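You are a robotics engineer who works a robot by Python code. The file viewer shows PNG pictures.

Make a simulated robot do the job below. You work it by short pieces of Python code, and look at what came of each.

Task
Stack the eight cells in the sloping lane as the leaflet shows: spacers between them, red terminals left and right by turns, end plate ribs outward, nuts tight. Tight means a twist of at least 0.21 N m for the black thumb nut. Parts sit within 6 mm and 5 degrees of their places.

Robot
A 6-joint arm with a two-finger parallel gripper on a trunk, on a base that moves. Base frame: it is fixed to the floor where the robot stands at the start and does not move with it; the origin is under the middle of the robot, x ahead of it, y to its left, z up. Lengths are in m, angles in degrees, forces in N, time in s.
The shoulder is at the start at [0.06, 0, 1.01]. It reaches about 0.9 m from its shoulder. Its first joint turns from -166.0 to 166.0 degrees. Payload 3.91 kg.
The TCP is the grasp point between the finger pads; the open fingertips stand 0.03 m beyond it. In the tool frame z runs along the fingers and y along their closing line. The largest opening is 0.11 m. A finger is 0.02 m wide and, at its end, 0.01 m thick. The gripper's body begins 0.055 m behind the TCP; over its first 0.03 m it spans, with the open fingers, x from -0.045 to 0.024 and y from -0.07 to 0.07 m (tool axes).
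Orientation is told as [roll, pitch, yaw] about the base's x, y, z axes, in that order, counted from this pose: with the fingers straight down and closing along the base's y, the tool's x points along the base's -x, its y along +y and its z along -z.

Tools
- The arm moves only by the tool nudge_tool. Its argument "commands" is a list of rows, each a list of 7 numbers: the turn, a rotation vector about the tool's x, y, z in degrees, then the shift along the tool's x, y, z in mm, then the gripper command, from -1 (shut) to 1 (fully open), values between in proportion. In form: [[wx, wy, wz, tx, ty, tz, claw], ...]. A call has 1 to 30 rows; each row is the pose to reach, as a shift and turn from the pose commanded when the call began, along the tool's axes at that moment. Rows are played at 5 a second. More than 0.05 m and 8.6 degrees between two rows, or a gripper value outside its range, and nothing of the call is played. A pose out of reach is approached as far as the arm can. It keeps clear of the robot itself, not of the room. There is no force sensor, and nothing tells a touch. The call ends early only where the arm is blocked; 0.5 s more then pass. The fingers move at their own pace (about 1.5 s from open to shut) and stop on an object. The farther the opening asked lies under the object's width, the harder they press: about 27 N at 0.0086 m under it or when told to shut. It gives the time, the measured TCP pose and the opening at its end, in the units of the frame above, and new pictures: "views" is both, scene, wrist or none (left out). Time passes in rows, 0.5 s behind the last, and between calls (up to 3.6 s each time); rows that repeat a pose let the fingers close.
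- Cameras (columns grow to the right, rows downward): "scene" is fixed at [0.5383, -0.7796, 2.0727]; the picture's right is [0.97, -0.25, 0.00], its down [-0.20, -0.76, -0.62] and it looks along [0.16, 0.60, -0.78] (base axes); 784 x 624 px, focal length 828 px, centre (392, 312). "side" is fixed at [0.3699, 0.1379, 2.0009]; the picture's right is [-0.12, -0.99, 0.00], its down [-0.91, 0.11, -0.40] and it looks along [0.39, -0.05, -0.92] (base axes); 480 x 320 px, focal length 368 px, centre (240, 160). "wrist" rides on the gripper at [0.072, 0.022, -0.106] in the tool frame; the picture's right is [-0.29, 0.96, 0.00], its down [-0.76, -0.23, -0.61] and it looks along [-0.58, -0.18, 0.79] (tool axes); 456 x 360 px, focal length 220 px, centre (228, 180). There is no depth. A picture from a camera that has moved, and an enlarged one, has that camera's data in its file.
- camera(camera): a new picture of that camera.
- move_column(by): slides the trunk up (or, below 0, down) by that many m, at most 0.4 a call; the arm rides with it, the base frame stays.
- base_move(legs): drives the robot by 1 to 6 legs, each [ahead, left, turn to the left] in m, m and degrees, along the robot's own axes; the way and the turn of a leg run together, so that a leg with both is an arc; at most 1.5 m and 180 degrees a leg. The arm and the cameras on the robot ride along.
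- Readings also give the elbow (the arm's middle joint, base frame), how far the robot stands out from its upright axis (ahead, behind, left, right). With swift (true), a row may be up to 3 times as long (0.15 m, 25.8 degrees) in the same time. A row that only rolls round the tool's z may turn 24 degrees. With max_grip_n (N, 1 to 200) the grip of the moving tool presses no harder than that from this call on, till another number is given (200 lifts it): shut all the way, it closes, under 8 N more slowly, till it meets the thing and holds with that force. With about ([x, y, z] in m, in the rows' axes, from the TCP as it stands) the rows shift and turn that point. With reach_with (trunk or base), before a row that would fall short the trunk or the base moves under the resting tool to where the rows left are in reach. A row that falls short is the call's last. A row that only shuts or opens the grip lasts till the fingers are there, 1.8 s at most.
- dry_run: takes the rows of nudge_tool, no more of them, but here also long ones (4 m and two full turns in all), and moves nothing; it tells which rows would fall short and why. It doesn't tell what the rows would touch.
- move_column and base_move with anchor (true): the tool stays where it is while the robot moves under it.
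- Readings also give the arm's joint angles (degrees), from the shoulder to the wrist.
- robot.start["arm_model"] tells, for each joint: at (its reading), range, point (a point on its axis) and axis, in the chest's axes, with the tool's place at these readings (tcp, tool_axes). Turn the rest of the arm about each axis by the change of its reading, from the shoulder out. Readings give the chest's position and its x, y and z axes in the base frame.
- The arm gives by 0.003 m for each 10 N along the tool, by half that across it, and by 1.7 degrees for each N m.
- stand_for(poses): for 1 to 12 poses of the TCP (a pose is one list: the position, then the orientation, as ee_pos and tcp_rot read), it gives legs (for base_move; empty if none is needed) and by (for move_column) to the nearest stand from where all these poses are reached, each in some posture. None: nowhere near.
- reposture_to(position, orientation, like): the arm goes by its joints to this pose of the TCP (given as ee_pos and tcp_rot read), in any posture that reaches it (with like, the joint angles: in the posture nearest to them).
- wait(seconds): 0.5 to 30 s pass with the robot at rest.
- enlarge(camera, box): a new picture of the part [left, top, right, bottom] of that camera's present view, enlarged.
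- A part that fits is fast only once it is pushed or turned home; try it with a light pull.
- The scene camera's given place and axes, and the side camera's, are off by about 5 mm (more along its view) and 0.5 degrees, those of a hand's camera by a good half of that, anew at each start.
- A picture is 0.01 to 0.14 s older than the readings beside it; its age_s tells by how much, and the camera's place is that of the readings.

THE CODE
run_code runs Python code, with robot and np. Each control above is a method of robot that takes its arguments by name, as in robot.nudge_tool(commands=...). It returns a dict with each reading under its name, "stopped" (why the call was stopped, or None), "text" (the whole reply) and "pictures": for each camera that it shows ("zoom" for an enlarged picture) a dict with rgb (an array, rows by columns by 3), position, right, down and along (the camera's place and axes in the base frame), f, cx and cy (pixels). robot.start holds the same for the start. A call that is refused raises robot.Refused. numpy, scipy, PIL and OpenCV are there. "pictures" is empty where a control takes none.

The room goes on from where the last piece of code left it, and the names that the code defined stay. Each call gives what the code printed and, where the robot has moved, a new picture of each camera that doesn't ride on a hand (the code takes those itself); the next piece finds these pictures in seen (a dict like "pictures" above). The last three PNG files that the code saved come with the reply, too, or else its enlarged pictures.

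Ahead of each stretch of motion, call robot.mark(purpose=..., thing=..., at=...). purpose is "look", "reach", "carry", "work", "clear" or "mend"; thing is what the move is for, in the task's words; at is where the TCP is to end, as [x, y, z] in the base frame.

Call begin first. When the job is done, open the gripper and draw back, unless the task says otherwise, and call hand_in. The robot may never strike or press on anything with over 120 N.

Request:
begin()

```text
The code runs in /workdir/runs/start0.
time_s: 0.0
ee_pos: [0.3844, 0.1018, 1.2563]
tcp_rot: [0.0, 0.0, -0.1]
width: 0.1099
joint angles: [-17.2, 6.9, 0.0, 63.1, 0.0, 110.0, 17.1]
elbow: [0.0746, 0.0089, 1.3745]
trunk travel left (down, up): [-0.45, 0.14]
robot x, y, heading: [0.002, 0.0001, 0.1]
stands out: [0.433, 0.296, 0.296, 0.296]
chest position: [-0.0, -0.0004, 1.0096]
chest axes: [[1.0, 0.0, -0.0003], [0.0, 1.0, -0.0006], [0.0003, 0.0006, 1.0]]
at 0 s; pictures: scene, side
```

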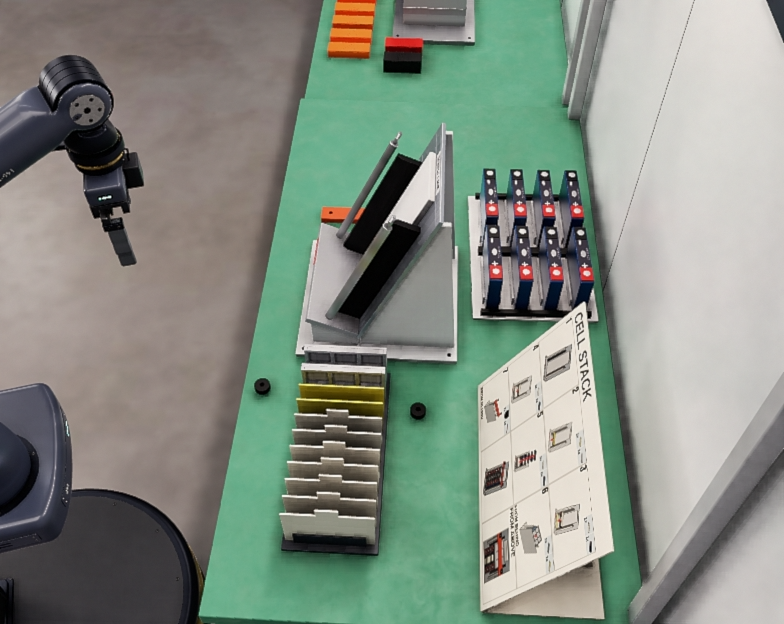

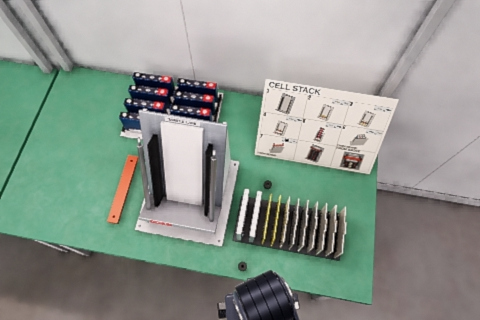

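```python
print(robot.start.keys())
print(robot.start['arm_model'])
from PIL import Image
def save(p,name):
    Image.fromarray(p['rgb']).save(name)
r=robot.enlarge(camera='side',box=[250,70,400,180])
print(r['text'])
z=r['pictures']['zoom']
print({k:v for k,v in z.items() if k!='rgb'}, z['rgb'].shape)
save(z,'a.png')
r=robot.enlarge(camera='scene',box=[460,295,630,624])
z=r['pictures']['zoom']
print({k:v for k,v in z.items() if k!='rgb'}, z['rgb'].shape)
Image.fromarray(z['rgb']).rotate(90,expand=True).save('b.png')
```

```text
dict_keys(['stopped', 'text', 'time_s', 'ee_pos', 'tcp_rot', 'width', 'joint angles', 'elbow', 'trunk travel left (down, up)', 'robot x, y, heading', 'stands out', 'chest position', 'chest axes', 'pictures', 'arm_model'])
{'at': [-17.15, 6.87, 0.0, 63.13, 0.0, 110.0, 17.15], 'range': [[-164.0, 164.0], [-84.0, 118.0], [0.0, 0.0], [2.0, 152.0], [-164.0, 164.0], [-115.0, 115.0], [-172.0, 172.0]], 'point': [[0.0598, -0.0005, -0.1655], [0.0597, -0.0006, 0.0002], [0.0722, 0.0032, 0.1086], [0.0728, 0.0032, 0.3652], [0.1792, 0.036, 0.3738], [0.3843, 0.0993, 0.452], [0.3843, 0.0993, 0.382]], 'axis': [[0.0003, 0.0006, -1.0], [-0.2949, 0.9555, 0.0005], [0.0, 0.0, 0.0], [-0.2949, 0.9555, 0.0005], [0.8978, 0.2769, 0.3424], [-0.2949, 0.9555, 0.0005], [0.0003, 0.0006, -1.0]], 'slides': [False, False, False, False, False, False, False], 'tcp': [0.3844, 0.0994, 0.247], 'tool_axes': [[-1.0, 0.0, -0.0003], [0.0, 1.0, 0.0006], [0.0003, 0.0006, -1.0]]}
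2.91 times; it has an f, cx and cy of its own
{'position': array([0.3699, 0.1379, 2.0009]), 'right': array([-0.1246, -0.9922,  0.    ]), 'down': array([-0.9107,  0.1144, -0.3969]), 'along': array([ 0.3938, -0.0495, -0.9178]), 'f': 1071.4, 'cx': -7.3, 'cy': 261.8, 'age_s': 0.106} (320, 480, 3)
{'position': array([ 0.5383, -0.7796,  2.0727]), 'right': array([ 0.9671, -0.2542,  0.    ]), 'down': array([-0.1993, -0.7583, -0.6207]), 'along': array([ 0.1578,  0.6004, -0.784 ]), 'f': 1571.1, 'cx': 101.8, 'cy': 32.2, 'age_s': 0.117} (624, 784, 3)
at 0 s; pictures: a.png, b.png
```

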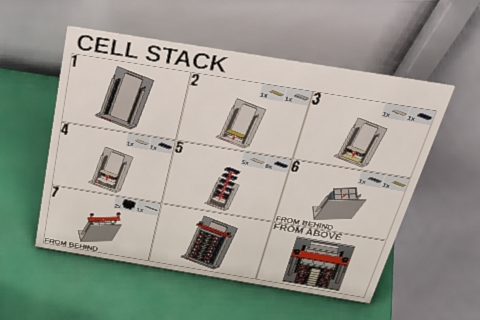

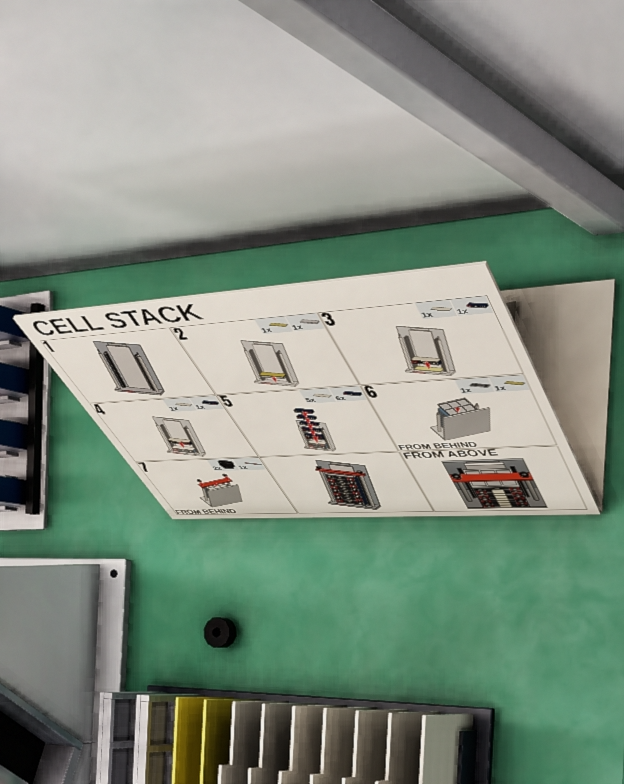

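```python
import cv2
def mosaic(cam,box,scale=6):
    # tile enlargements
    W,H=(784,624) if cam=='scene' else (480,320)
    tw,th=W//scale,H//scale
    l,t,r_,b=box
    out=np.zeros(((b-t)*scale,(r_-l)*scale,3),np.uint8)
    base=robot.start['pictures'][cam]
    y=t
    while y<b:
        x=l
        yy=min(y,H-th)
        while x<r_:
            xx=min(x,W-tw)
            z=robot.enlarge(camera=cam,box=[xx,yy,xx+tw,yy+th])['pictures']['zoom']
            s=z['f']/base['f']
            # map zoom px -> out px
            # base u = (uz-cxz)/s+cx ; out=(u-l)*scale
            M=np.array([[scale/s,0,(base['cx']-z['cx']/s-l)*scale+0.5*(scale/s-1)],[0,scale/s,(base['cy']-z['cy']/s-t)*scale+0.5*(scale/s-1)]])
            w=cv2.warpAffine(z['rgb'],M,(out.shape[1],out.shape[0]),flags=cv2.INTER_CUBIC)
            m=cv2.warpAffine(np.full(z['rgb'].shape[:2],255,np.uint8),M,(out.shape[1],out.shape[0]),flags=cv2.INTER_NEAREST)
            m=cv2.erode(m,np.ones((5,5),np.uint8))
            out[m>0]=w[m>0]
            x+=tw-2
        y+=th-2
    return out
for c in ['scene','side']:
    print({k:v for k,v in robot.start['pictures'][c].items() if k!='rgb'})
L=mosaic('scene',[470,295,620,620])
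print(L.shape)
src=np.float32([[584,303],[613,551],[481,611],[478,387]])
src=(src-np.float32([470,295]))*6
dst=np.float32([[0,0],[1800,0],[1800,1300],[0,1300]])
Hm=cv2.getPerspectiveTransform(src,dst)
R=cv2.warpPerspective(L,Hm,(1800,1300),flags=cv2.INTER_CUBIC)
Image.fromarray(R).save('a.png')
L2=mosaic('side',[250,70,400,180])
src=np.float32([[265.5,79],[398.5,98.5],[370,174],[254.5,155]])
src=(src-np.float32([250,70]))*6
Hm=cv2.getPerspectiveTransform(src,dst)
R2=cv2.warpPerspective(L2,Hm,(1800,1300),flags=cv2.INTER_CUBIC)
Image.fromarray(R2).save('b.png')
```

```text
{'position': array([ 0.5383, -0.7796,  2.0727]), 'right': array([ 0.9671, -0.2542,  0.    ]), 'down': array([-0.1993, -0.7583, -0.6207]), 'along': array([ 0.1578,  0.6004, -0.784 ]), 'f': 828.4, 'cx': 392.0, 'cy': 312.0, 'age_s': 0.117}
{'position': array([0.3699, 0.1379, 2.0009]), 'right': array([-0.1246, -0.9922,  0.    ]), 'down': array([-0.9107,  0.1144, -0.3969]), 'along': array([ 0.3938, -0.0495, -0.9178]), 'f': 368.3, 'cx': 240.0, 'cy': 160.0, 'age_s': 0.106}
(1950, 900, 3)
at 0 s; pictures: a.png, b.png
```

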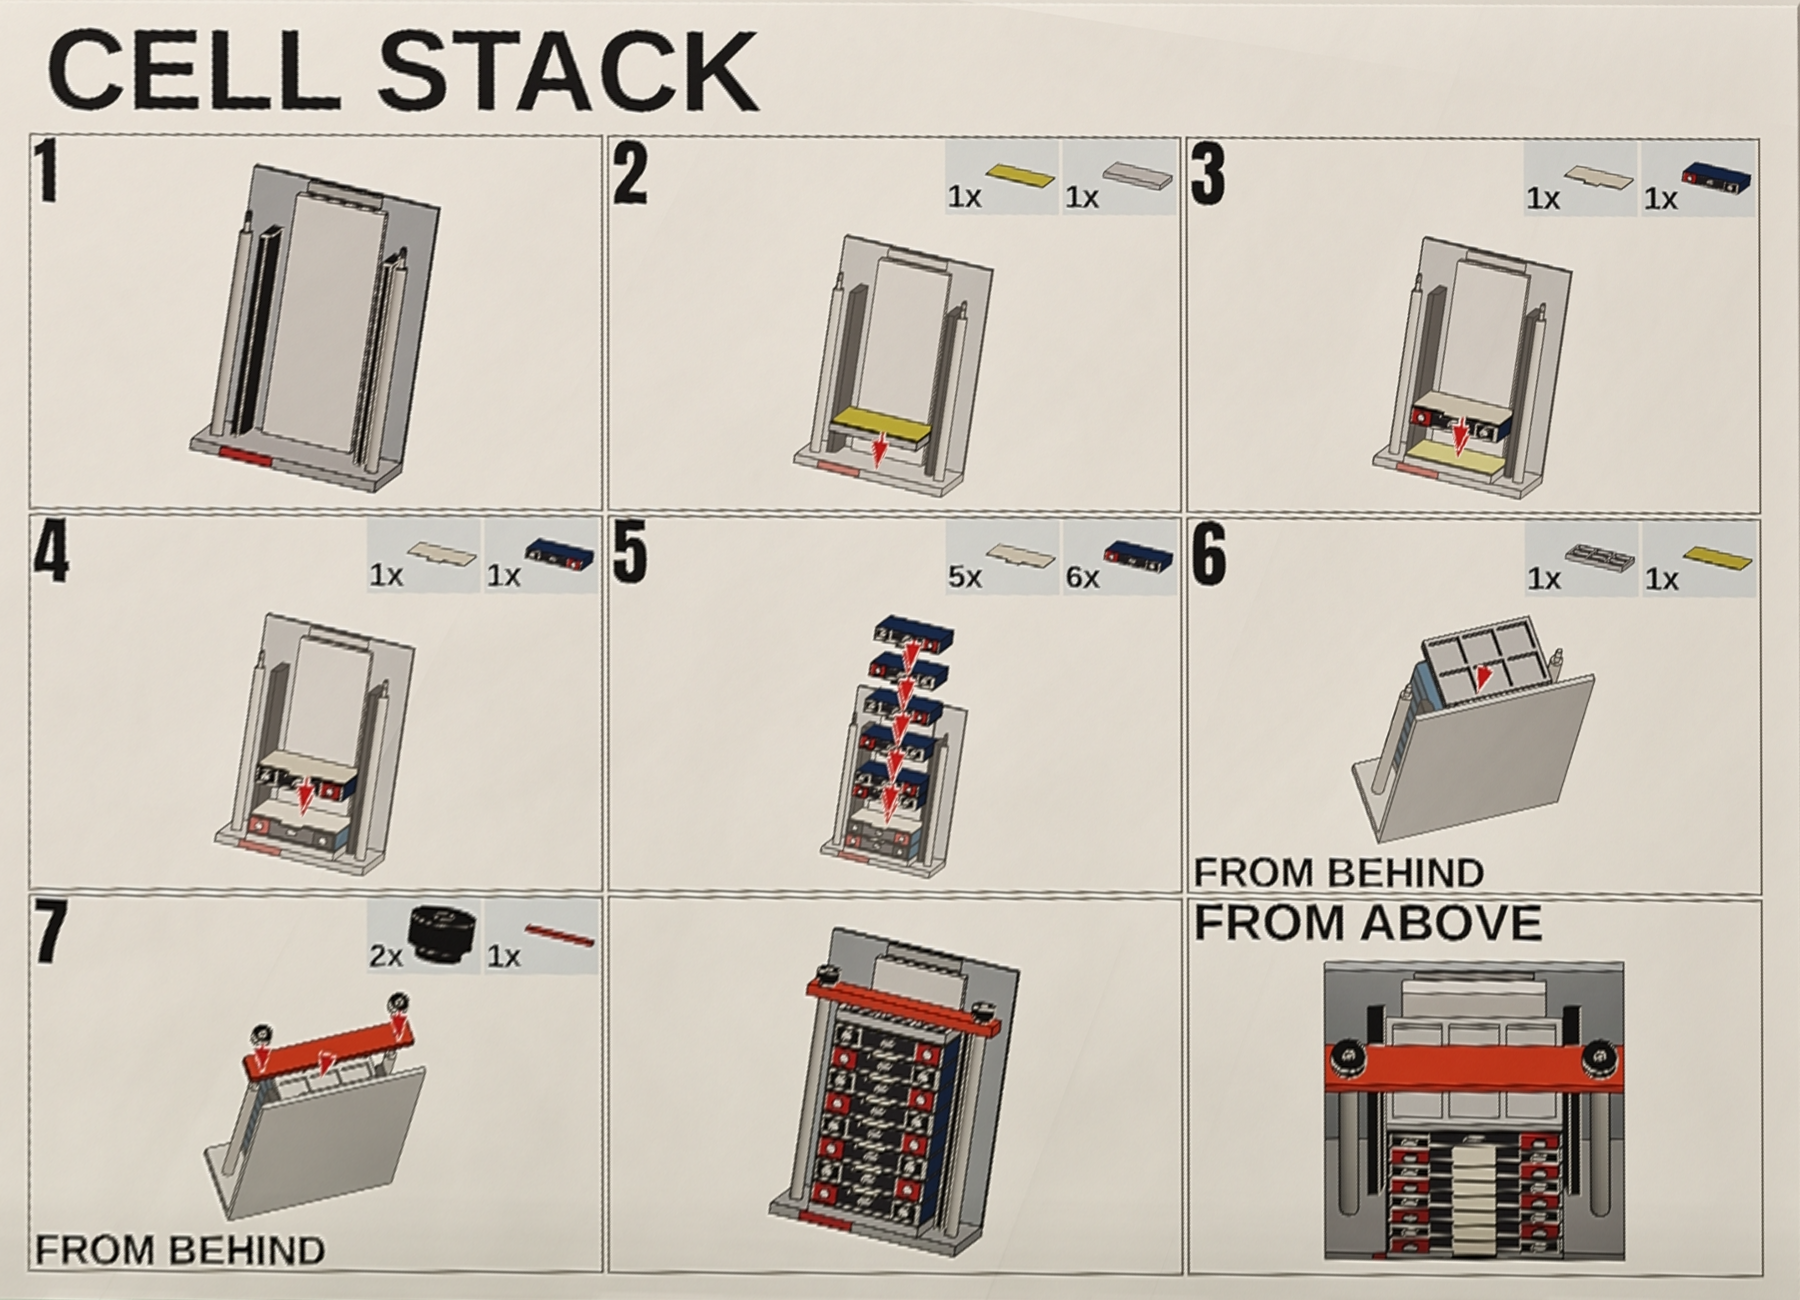

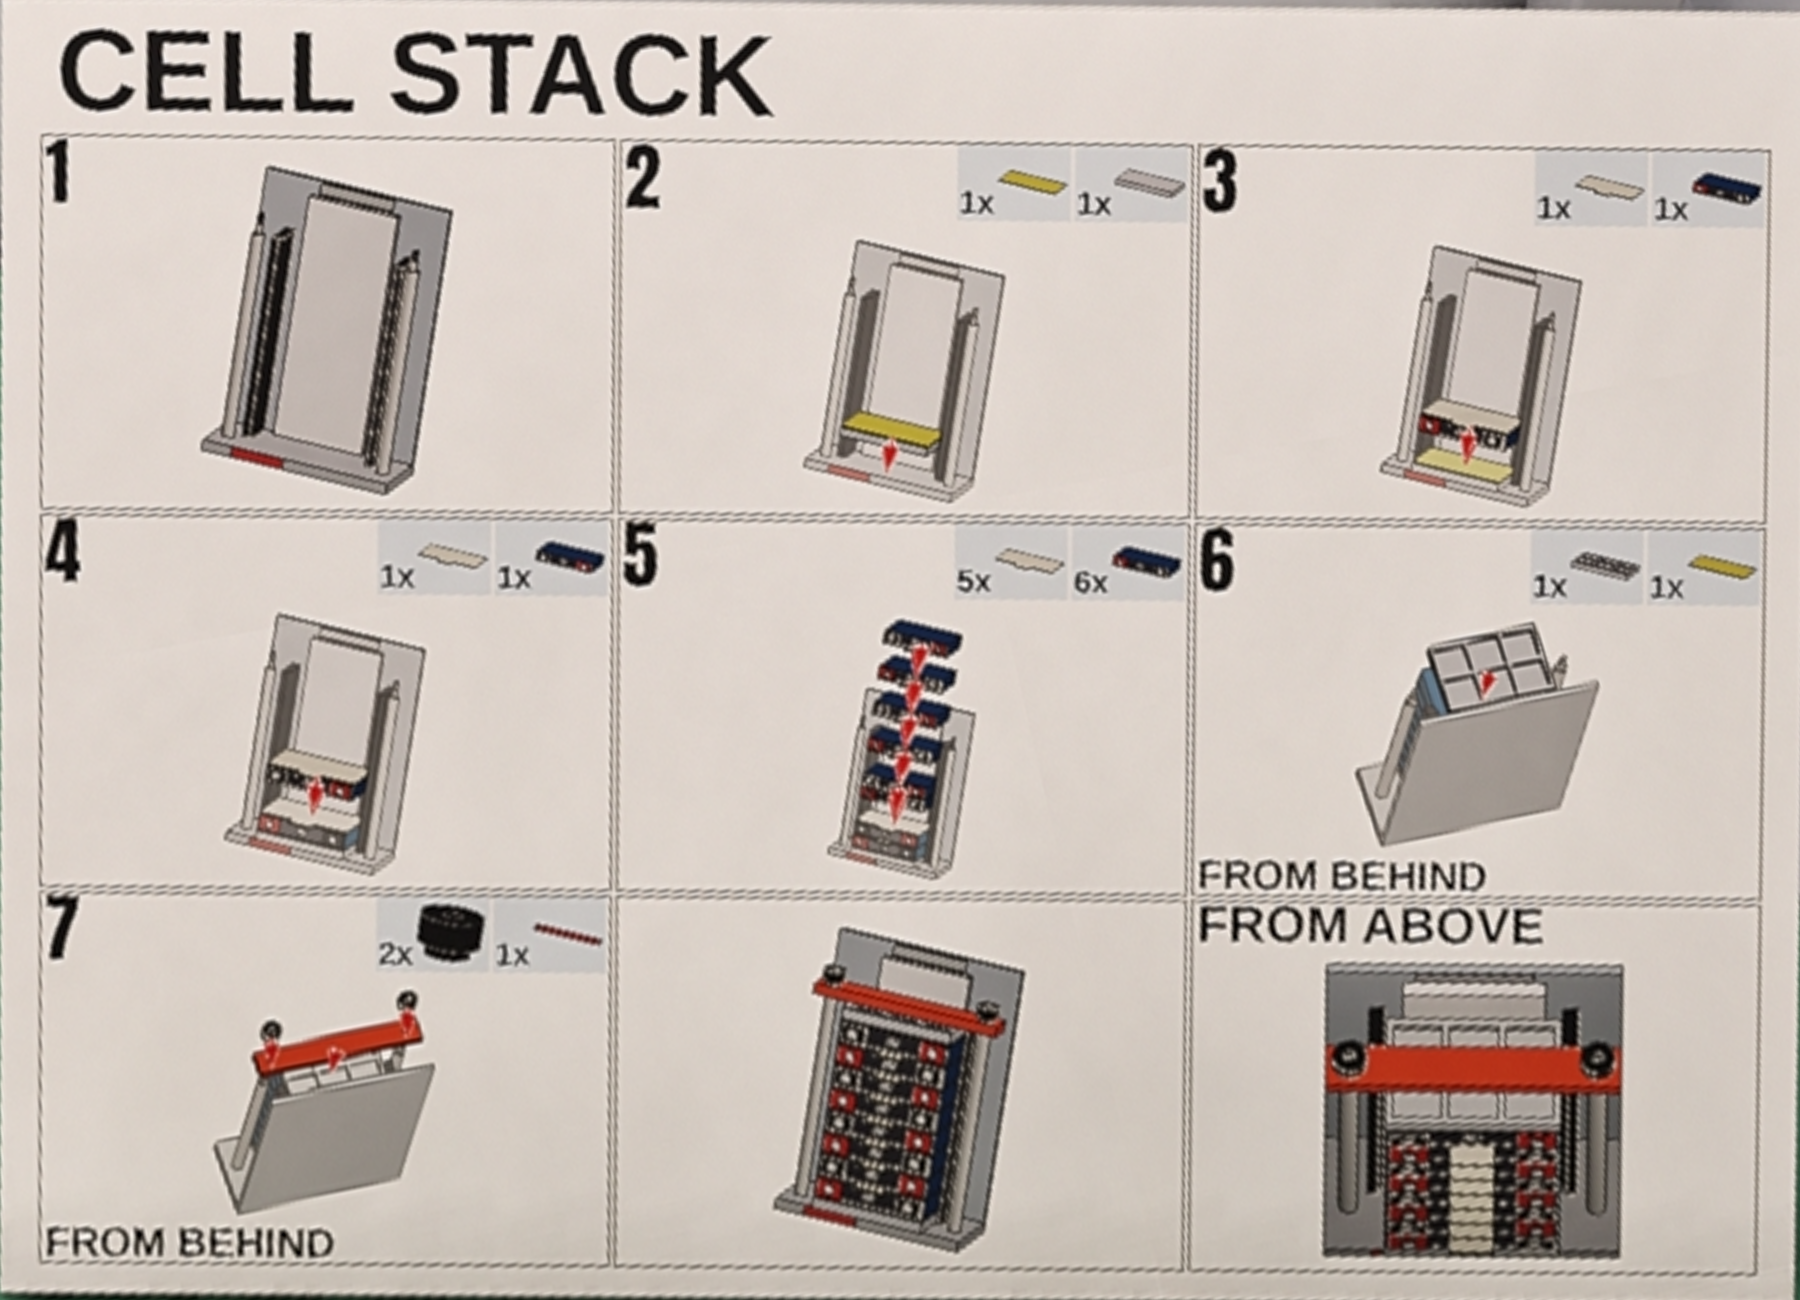

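```python
S0={}
S0['lane']=mosaic('scene',[285,110,470,375]); Image.fromarray(S0['lane']).save('a.png')
S0['rack']=mosaic('scene',[245,335,435,565]); Image.fromarray(S0['rack']).save('b.png')
S0['cells']=mosaic('scene',[460,160,610,330]); Image.fromarray(S0['cells']).save('c.png')
```

```text
at 0 s; pictures: a.png, b.png, c.png
```

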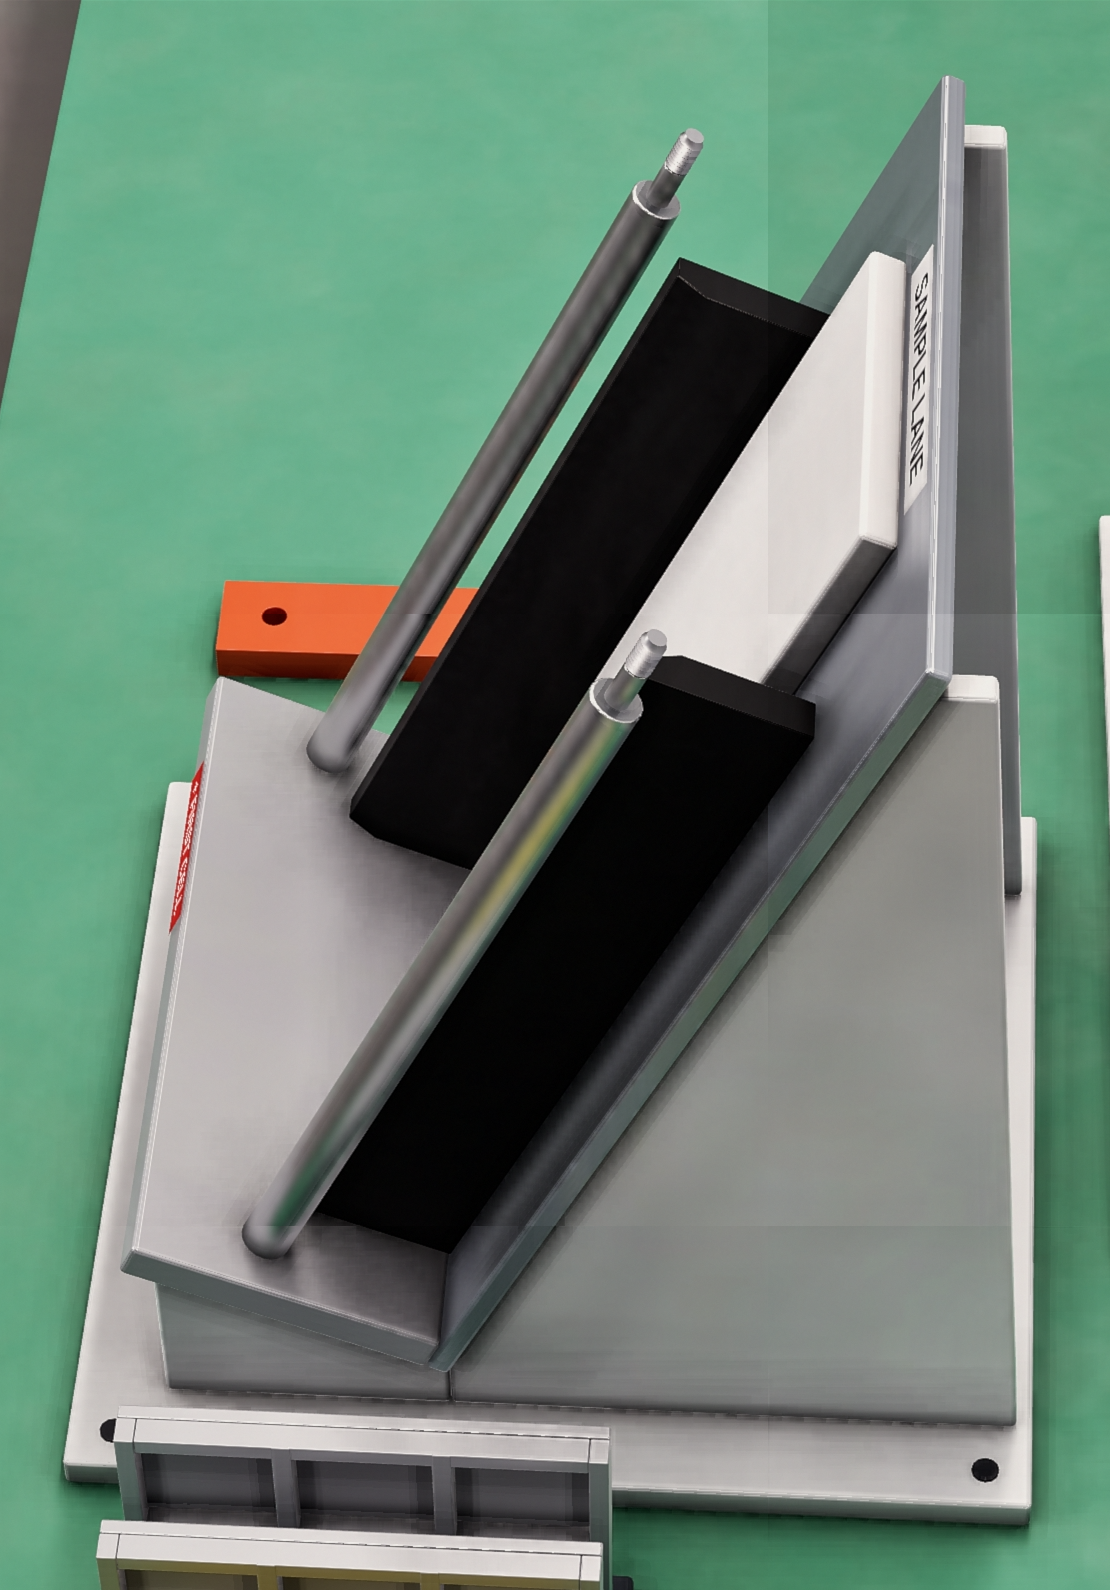

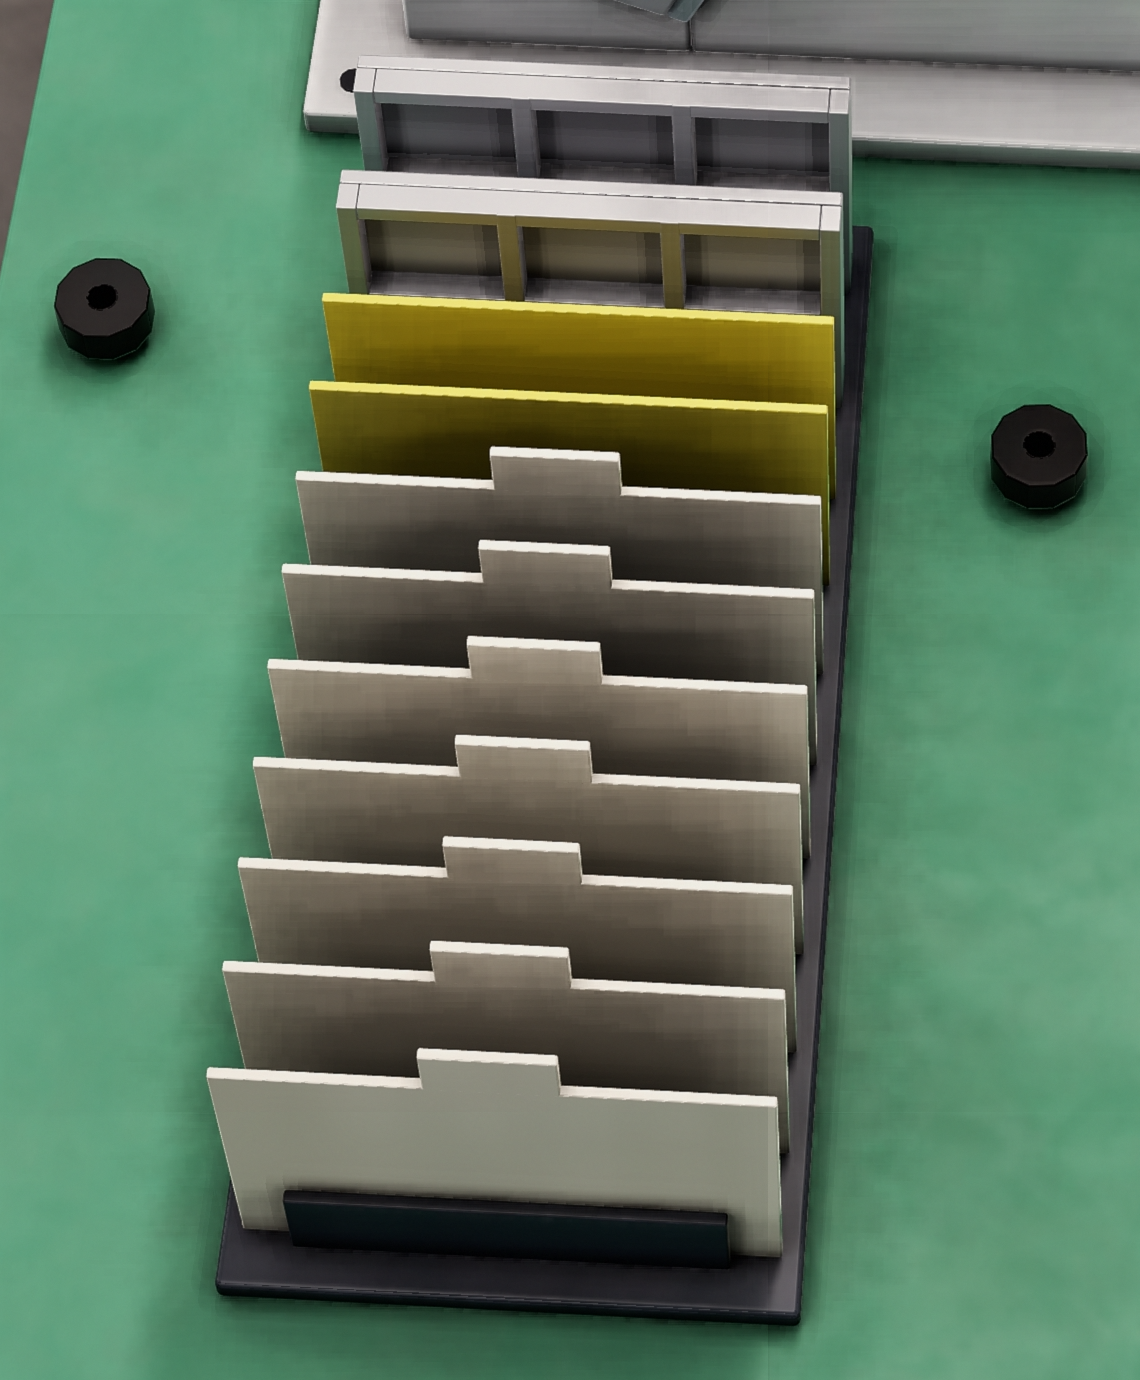

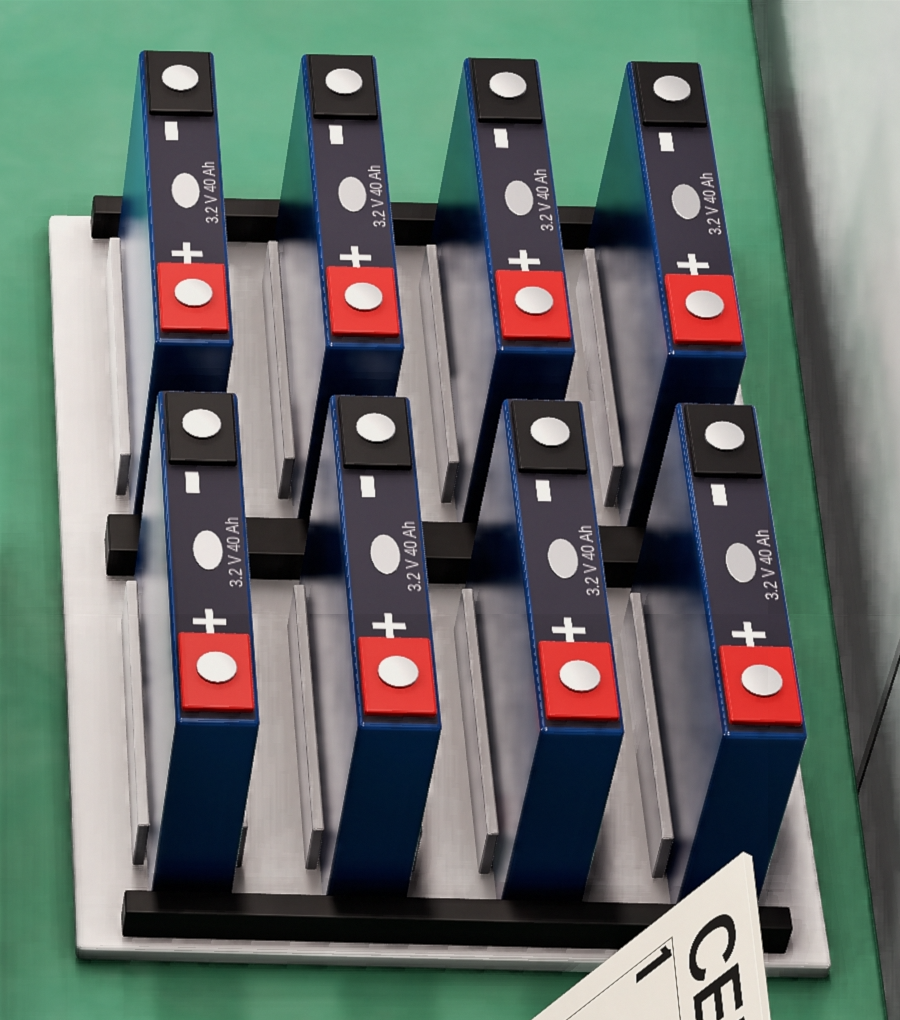

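```python
D0={}
D0['lane']=mosaic('side',[100,60,250,255]); Image.fromarray(D0['lane']).save('a.png')
D0['rack']=mosaic('side',[225,170,360,280]); Image.fromarray(D0['rack']).save('b.png')
w=robot.camera(camera='wrist')['pictures']['wrist']; print({k:v for k,v in w.items() if k!='rgb'})
Image.fromarray(w['rgb']).resize((912,720),Image.BICUBIC).save('c.png')
```

```text
{'position': array([0.3127, 0.1236, 1.3628]), 'right': array([2.900e-01, 9.571e-01, 2.000e-04]), 'down': array([ 0.7598, -0.2303,  0.608 ]), 'along': array([ 0.5818, -0.1762, -0.7939]), 'f': 220.4, 'cx': 228.0, 'cy': 180.0, 'age_s': 0.084}
at 0 s; pictures: a.png, b.png, c.png
```

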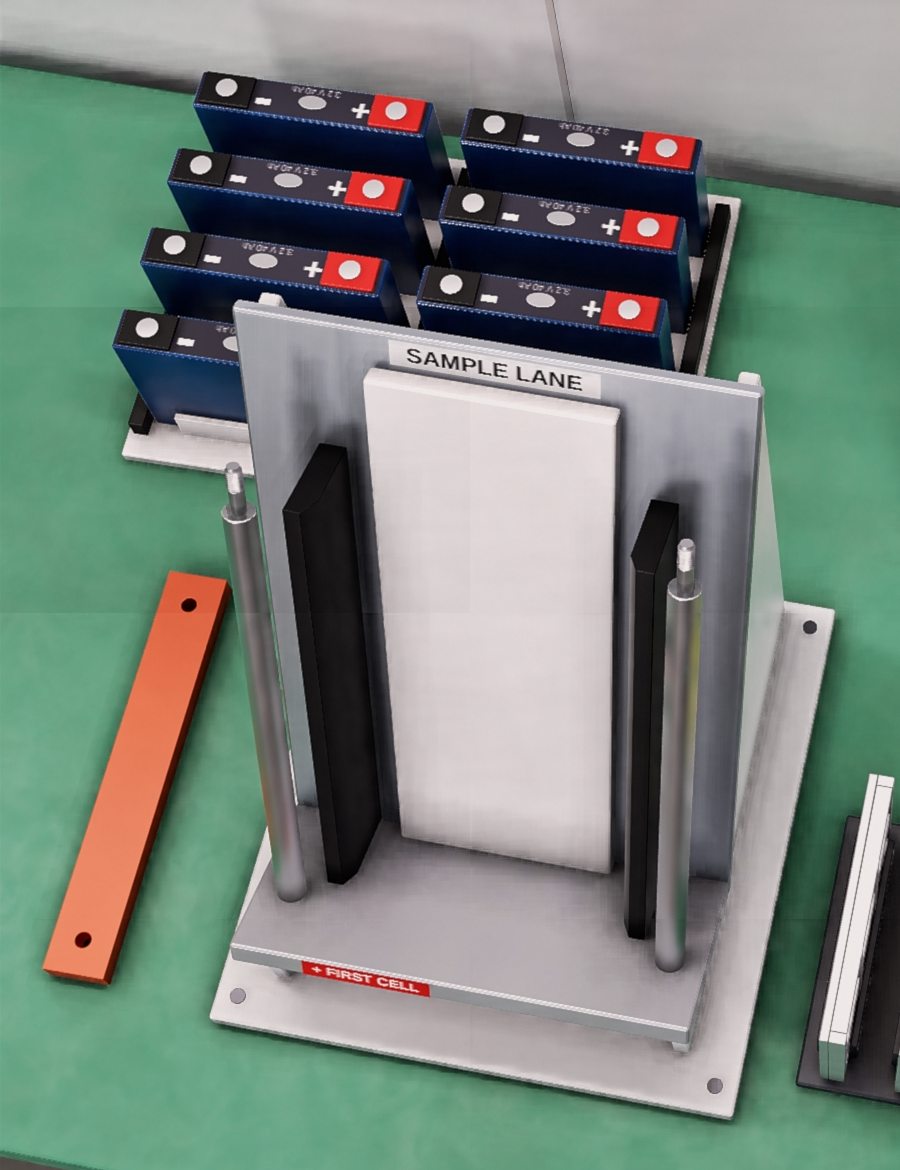

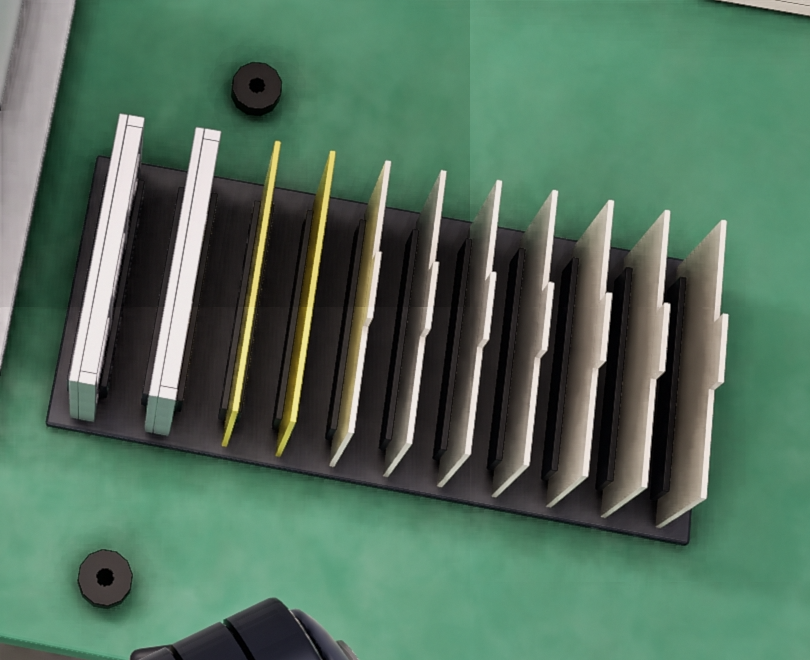

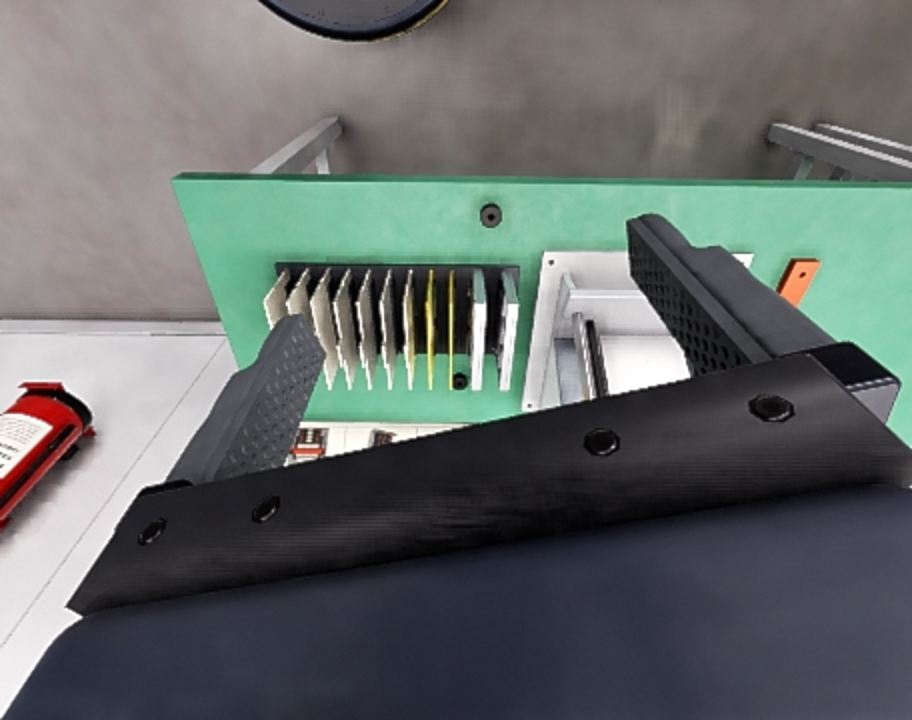

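```python
np.set_printoptions(precision=4,suppress=True,linewidth=160)
from scipy.spatial.transform import Rotation as Rot
from scipy.optimize import least_squares
CAM0={c:{k:np.array(v) for k,v in robot.start['pictures'][c].items() if k!='rgb'} for c in ['scene','side']}
W0=w
def ray(c,uv):
    d=c['along']+c['right']*(uv[0]-c['cx'])/c['f']+c['down']*(uv[1]-c['cy'])/c['f']
    return np.array(c['position']),d/np.linalg.norm(d)
def proj(c,P):
    P=np.asarray(P,float)-c['position']
    z=P@c['along']
    return np.stack([c['cx']+c['f']*(P@c['right'])/z,c['cy']+c['f']*(P@c['down'])/z],-1)
def tri(rays):
    A=np.zeros((3,3));b=np.zeros(3)
    for o,d in rays:
        M=np.eye(3)-np.outer(d,d);A+=M;b+=M@o
    p=np.linalg.solve(A,b)
    return p,[np.linalg.norm(np.cross(p-o,d)) for o,d in rays]
def m2(off,p): return (off[0]+(p[0]+.5)/6,off[1]+(p[1]+.5)/6)
sl=(285,110);dl=(100,60);sr=(245,335);dr=(225,170);sc=(460,160)
PTS={
'Ltip':(m2(sl,(694,135)),m2(dl,(233,467))),
'Lsh':(m2(sl,(657,201)),m2(dl,(238,513))),
'Rtip':(m2(sl,(656,637)),m2(dl,(686,544))),
'Rsh':(m2(sl,(617,702)),m2(dl,(684,590))),
'footL':(m2(sl,(219,678)),m2(dl,(231,944))),
'footR':(m2(sl,(133,1250)),m2(dl,(688,1030))),
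'backL':(m2(sl,(945,77)),m2(dl,(234,308))),
'backR':(m2(sl,(930,672)),m2(dl,(759,395))),
'whiteL':(m2(sl,(872,254)),m2(dl,(364,381))),
'whiteR':(m2(sl,(860,541)),m2(dl,(615,421))),
'baseFR':(m2(sl,(65,1464)),m2(dl,(733,1114))),
'baseBR':(m2(sl,(1031,1505)),m2(dl,(835,609))),
'boltBR':(m2(sl,(986,1469)),m2(dl,(810,627))),
'boltFR':(m2(sl,(112,1429)),m2(dl,(714,1085))),
'barhole':(m2(sl,(274,616)),m2(dl,(83,939))),
'barc1':(m2(sl,(226,581)),m2(dl,(44,970))),
'barc2':(m2(sl,(217,651)),m2(dl,(106,980))),
'nutA':(m2(sr,(102,296)),m2(dr,(105,577))),
'nutB':(m2(sr,(1039,443)),m2(dr,(257,85))),
'e1a':(m2(sr,(358,57)),m2(dr,(70,381))),
'e1b':(m2(sr,(850,77)),m2(dr,(120,114))),
'e2a':(m2(sr,(341,171)),m2(dr,(148,395))),
'e2b':(m2(sr,(842,193)),m2(dr,(196,127))),
'y1a':(m2(sr,(323,297)),m2(dr,(236,413))),
'y1b':(m2(sr,(834,320)),m2(dr,(278,142))),
'y2a':(m2(sr,(310,385)),m2(dr,(292,424))),
'y2b':(m2(sr,(827,409)),m2(dr,(333,152))),
's7a':(m2(sr,(207,1073)),m2(dr,(704,498))),
's7b':(m2(sr,(777,1101)),m2(dr,(724,221))),
's7ta':(m2(sr,(417,1053)),m2(dr,(722,384))),
's7tb':(m2(sr,(558,1060)),m2(dr,(725,315))),
's7bot':(m2(sr,(244,1229)),m2(dr,(659,527))),
's1b':(m2(sr,(820,500)),m2(dr,(388,162))),
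'cL4-':(m2(sc,(672,88)),m2(dl,(226,88))),
'cL4+':(m2(sc,(705,303)),m2(dl,(395,111))),
'cL3-':(m2(sc,(508,84)),m2(dl,(201,165))),
'cL3+':(m2(sc,(534,299)),m2(dl,(372,188))),
'cL2-':(m2(sc,(344,81)),m2(dl,(174,245))),
'cL2+':(m2(sc,(363,296)),m2(dl,(349,269))),
'cL1-':(m2(sc,(180,77)),m2(dl,(147,327))),
'cR4-':(m2(sc,(725,435)),m2(dl,(493,124))),
'cR4+':(m2(sc,(762,680)),m2(dl,(666,148))),
'cR3-':(m2(sc,(550,431)),m2(dl,(472,203))),
'cR3+':(m2(sc,(580,676)),m2(dl,(648,227))),
'cR2-':(m2(sc,(376,427)),m2(dl,(450,284))),
'cR2+':(m2(sc,(398,671)),m2(dl,(629,309))),
}
for k,(a,b) in PTS.items():
    p,e=tri([ray(CAM0['scene'],a),ray(CAM0['side'],b)])
    print(k,p,np.round(e[0]*2000,1))
```

```text
Ltip [0.8526 0.3539 1.1065] 0.3
Lsh [0.8425 0.3584 1.0798] 0.7
Rtip [0.7885 0.1541 1.1057] 1.6
Rsh [0.7782 0.1577 1.0792] 1.3
footL [0.7052 0.4217 0.8482] 2.7
footR [0.6289 0.1849 0.8475] 3.3
backL [0.9296 0.3496 1.1162] 1.1
backR [0.8541 0.1136 1.115 ] 1.9
whiteL [0.8911 0.2938 1.1026] 1.7
whiteR [0.8551 0.1802 1.102 ] 3.6
baseFR [0.5972 0.168  0.7669] 4.2
baseBR [0.893  0.0745 0.7651] 2.4
boltBR [0.8828 0.0911 0.7659] 2.2
boltFR [0.6142 0.1767 0.7683] 3.9
barhole [0.7417 0.5246 0.7699] 2.3
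barc1 [0.7274 0.5466 0.7698] 0.4
barc2 [0.7169 0.5117 0.77  ] 0.8
nutA [0.5227 0.1097 0.7747] 3.8
nutB [ 0.7904 -0.0148  0.7728] 3.0
e1a [0.612  0.1171 0.8599] 3.2
e1b [0.7536 0.0725 0.8593] 2.6
e2a [0.5996 0.0779 0.8591] 3.9
e2b [0.741  0.0325 0.859 ] 3.1
y1a [0.5853 0.0344 0.86  ] 2.4
y1b [ 0.7273 -0.0103  0.8589] 2.5
y2a [0.5762 0.0066 0.8587] 2.7
y2b [ 0.718  -0.039   0.8586] 2.7
s7a [ 0.5121 -0.195   0.8591] 4.9
s7b [ 0.6537 -0.2399  0.8578] 3.7
s7ta [ 0.5652 -0.2121  0.8771] 3.5
s7tb [ 0.6001 -0.2226  0.8757] 3.7
s7bot [ 0.5121 -0.1957  0.7604] 5.6
s1b [ 0.7087 -0.0675  0.8583] 2.9
cL4- [1.2514 0.413  0.8617] 0.2
cL4+ [1.2209 0.3091 0.8614] 0.5
cL3- [1.1949 0.4288 0.8628] 0.3
cL3+ [1.1647 0.3254 0.8624] 1.4
cL2- [1.139  0.4456 0.8626] 0.7
cL2+ [1.1082 0.3413 0.8629] 1.7
cL1- [1.0826 0.4614 0.8639] 1.2
cR4- [1.2034 0.2493 0.8613] 1.0
cR4+ [1.1724 0.1446 0.8613] 1.1
cR3- [1.1469 0.2656 0.8618] 1.0
cR3+ [1.1161 0.1608 0.8619] 1.5
cR2- [1.0909 0.2819 0.8622] 1.3
cR2+ [1.0597 0.1771 0.8627] 1.7
at 0 s; pictures: none, as the robot has not moved
```

```python
SIZES={'scene':(784,624),'side':(480,320),'wrist':(456,360)}
FC={'scene':(828.4,392.,312.),'side':(368.3,240.,160.),'wrist':(220.4,228.,180.)}
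def mosaic(cam,box,scale=6):
    W,H=SIZES[cam]; f0,cx0,cy0=FC[cam]
    tw,th=W//scale,H//scale
    l,t,r_,b=[int(v) for v in box]
    out=np.zeros(((b-t)*scale,(r_-l)*scale,3),np.uint8)
    y=t; z=None
    while y<b:
        x=l
        yy=max(0,min(y-1,H-th))
        while x<r_:
            xx=max(0,min(x-1,W-tw))
            z=robot.enlarge(camera=cam,box=[xx,yy,xx+tw,yy+th])['pictures']['zoom']
            s=z['f']/f0
            M=np.array([[scale/s,0,(cx0-z['cx']/s-l)*scale+0.5*(scale/s-1)],[0,scale/s,(cy0-z['cy']/s-t)*scale+0.5*(scale/s-1)]])
            w_=cv2.warpAffine(z['rgb'],M,(out.shape[1],out.shape[0]),flags=cv2.INTER_CUBIC)
            m=cv2.warpAffine(np.full(z['rgb'].shape[:2],255,np.uint8),M,(out.shape[1],out.shape[0]),flags=cv2.INTER_NEAREST)
            m=cv2.erode(m,np.ones((5,5),np.uint8))
            out[m>0]=w_[m>0]
            x+=tw-3
        y+=th-3
    return dict(rgb=out,position=np.array(z['position']),right=np.array(z['right']),down=np.array(z['down']),along=np.array(z['along']),f=f0*scale,cx=(cx0-l)*scale,cy=(cy0-t)*scale,cam=cam,off=(l,t),scale=scale)
Wm0=mosaic('wrist',[110,80,420,240]); save(Wm0,'a.png')
G0=mosaic('scene',[60,130,180,280]); save(G0,'b.png')
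B0=mosaic('scene',[0,340,260,624],3); save(B0,'c.png')
```

```text
at 0 s; pictures: a.png, b.png, c.png
```

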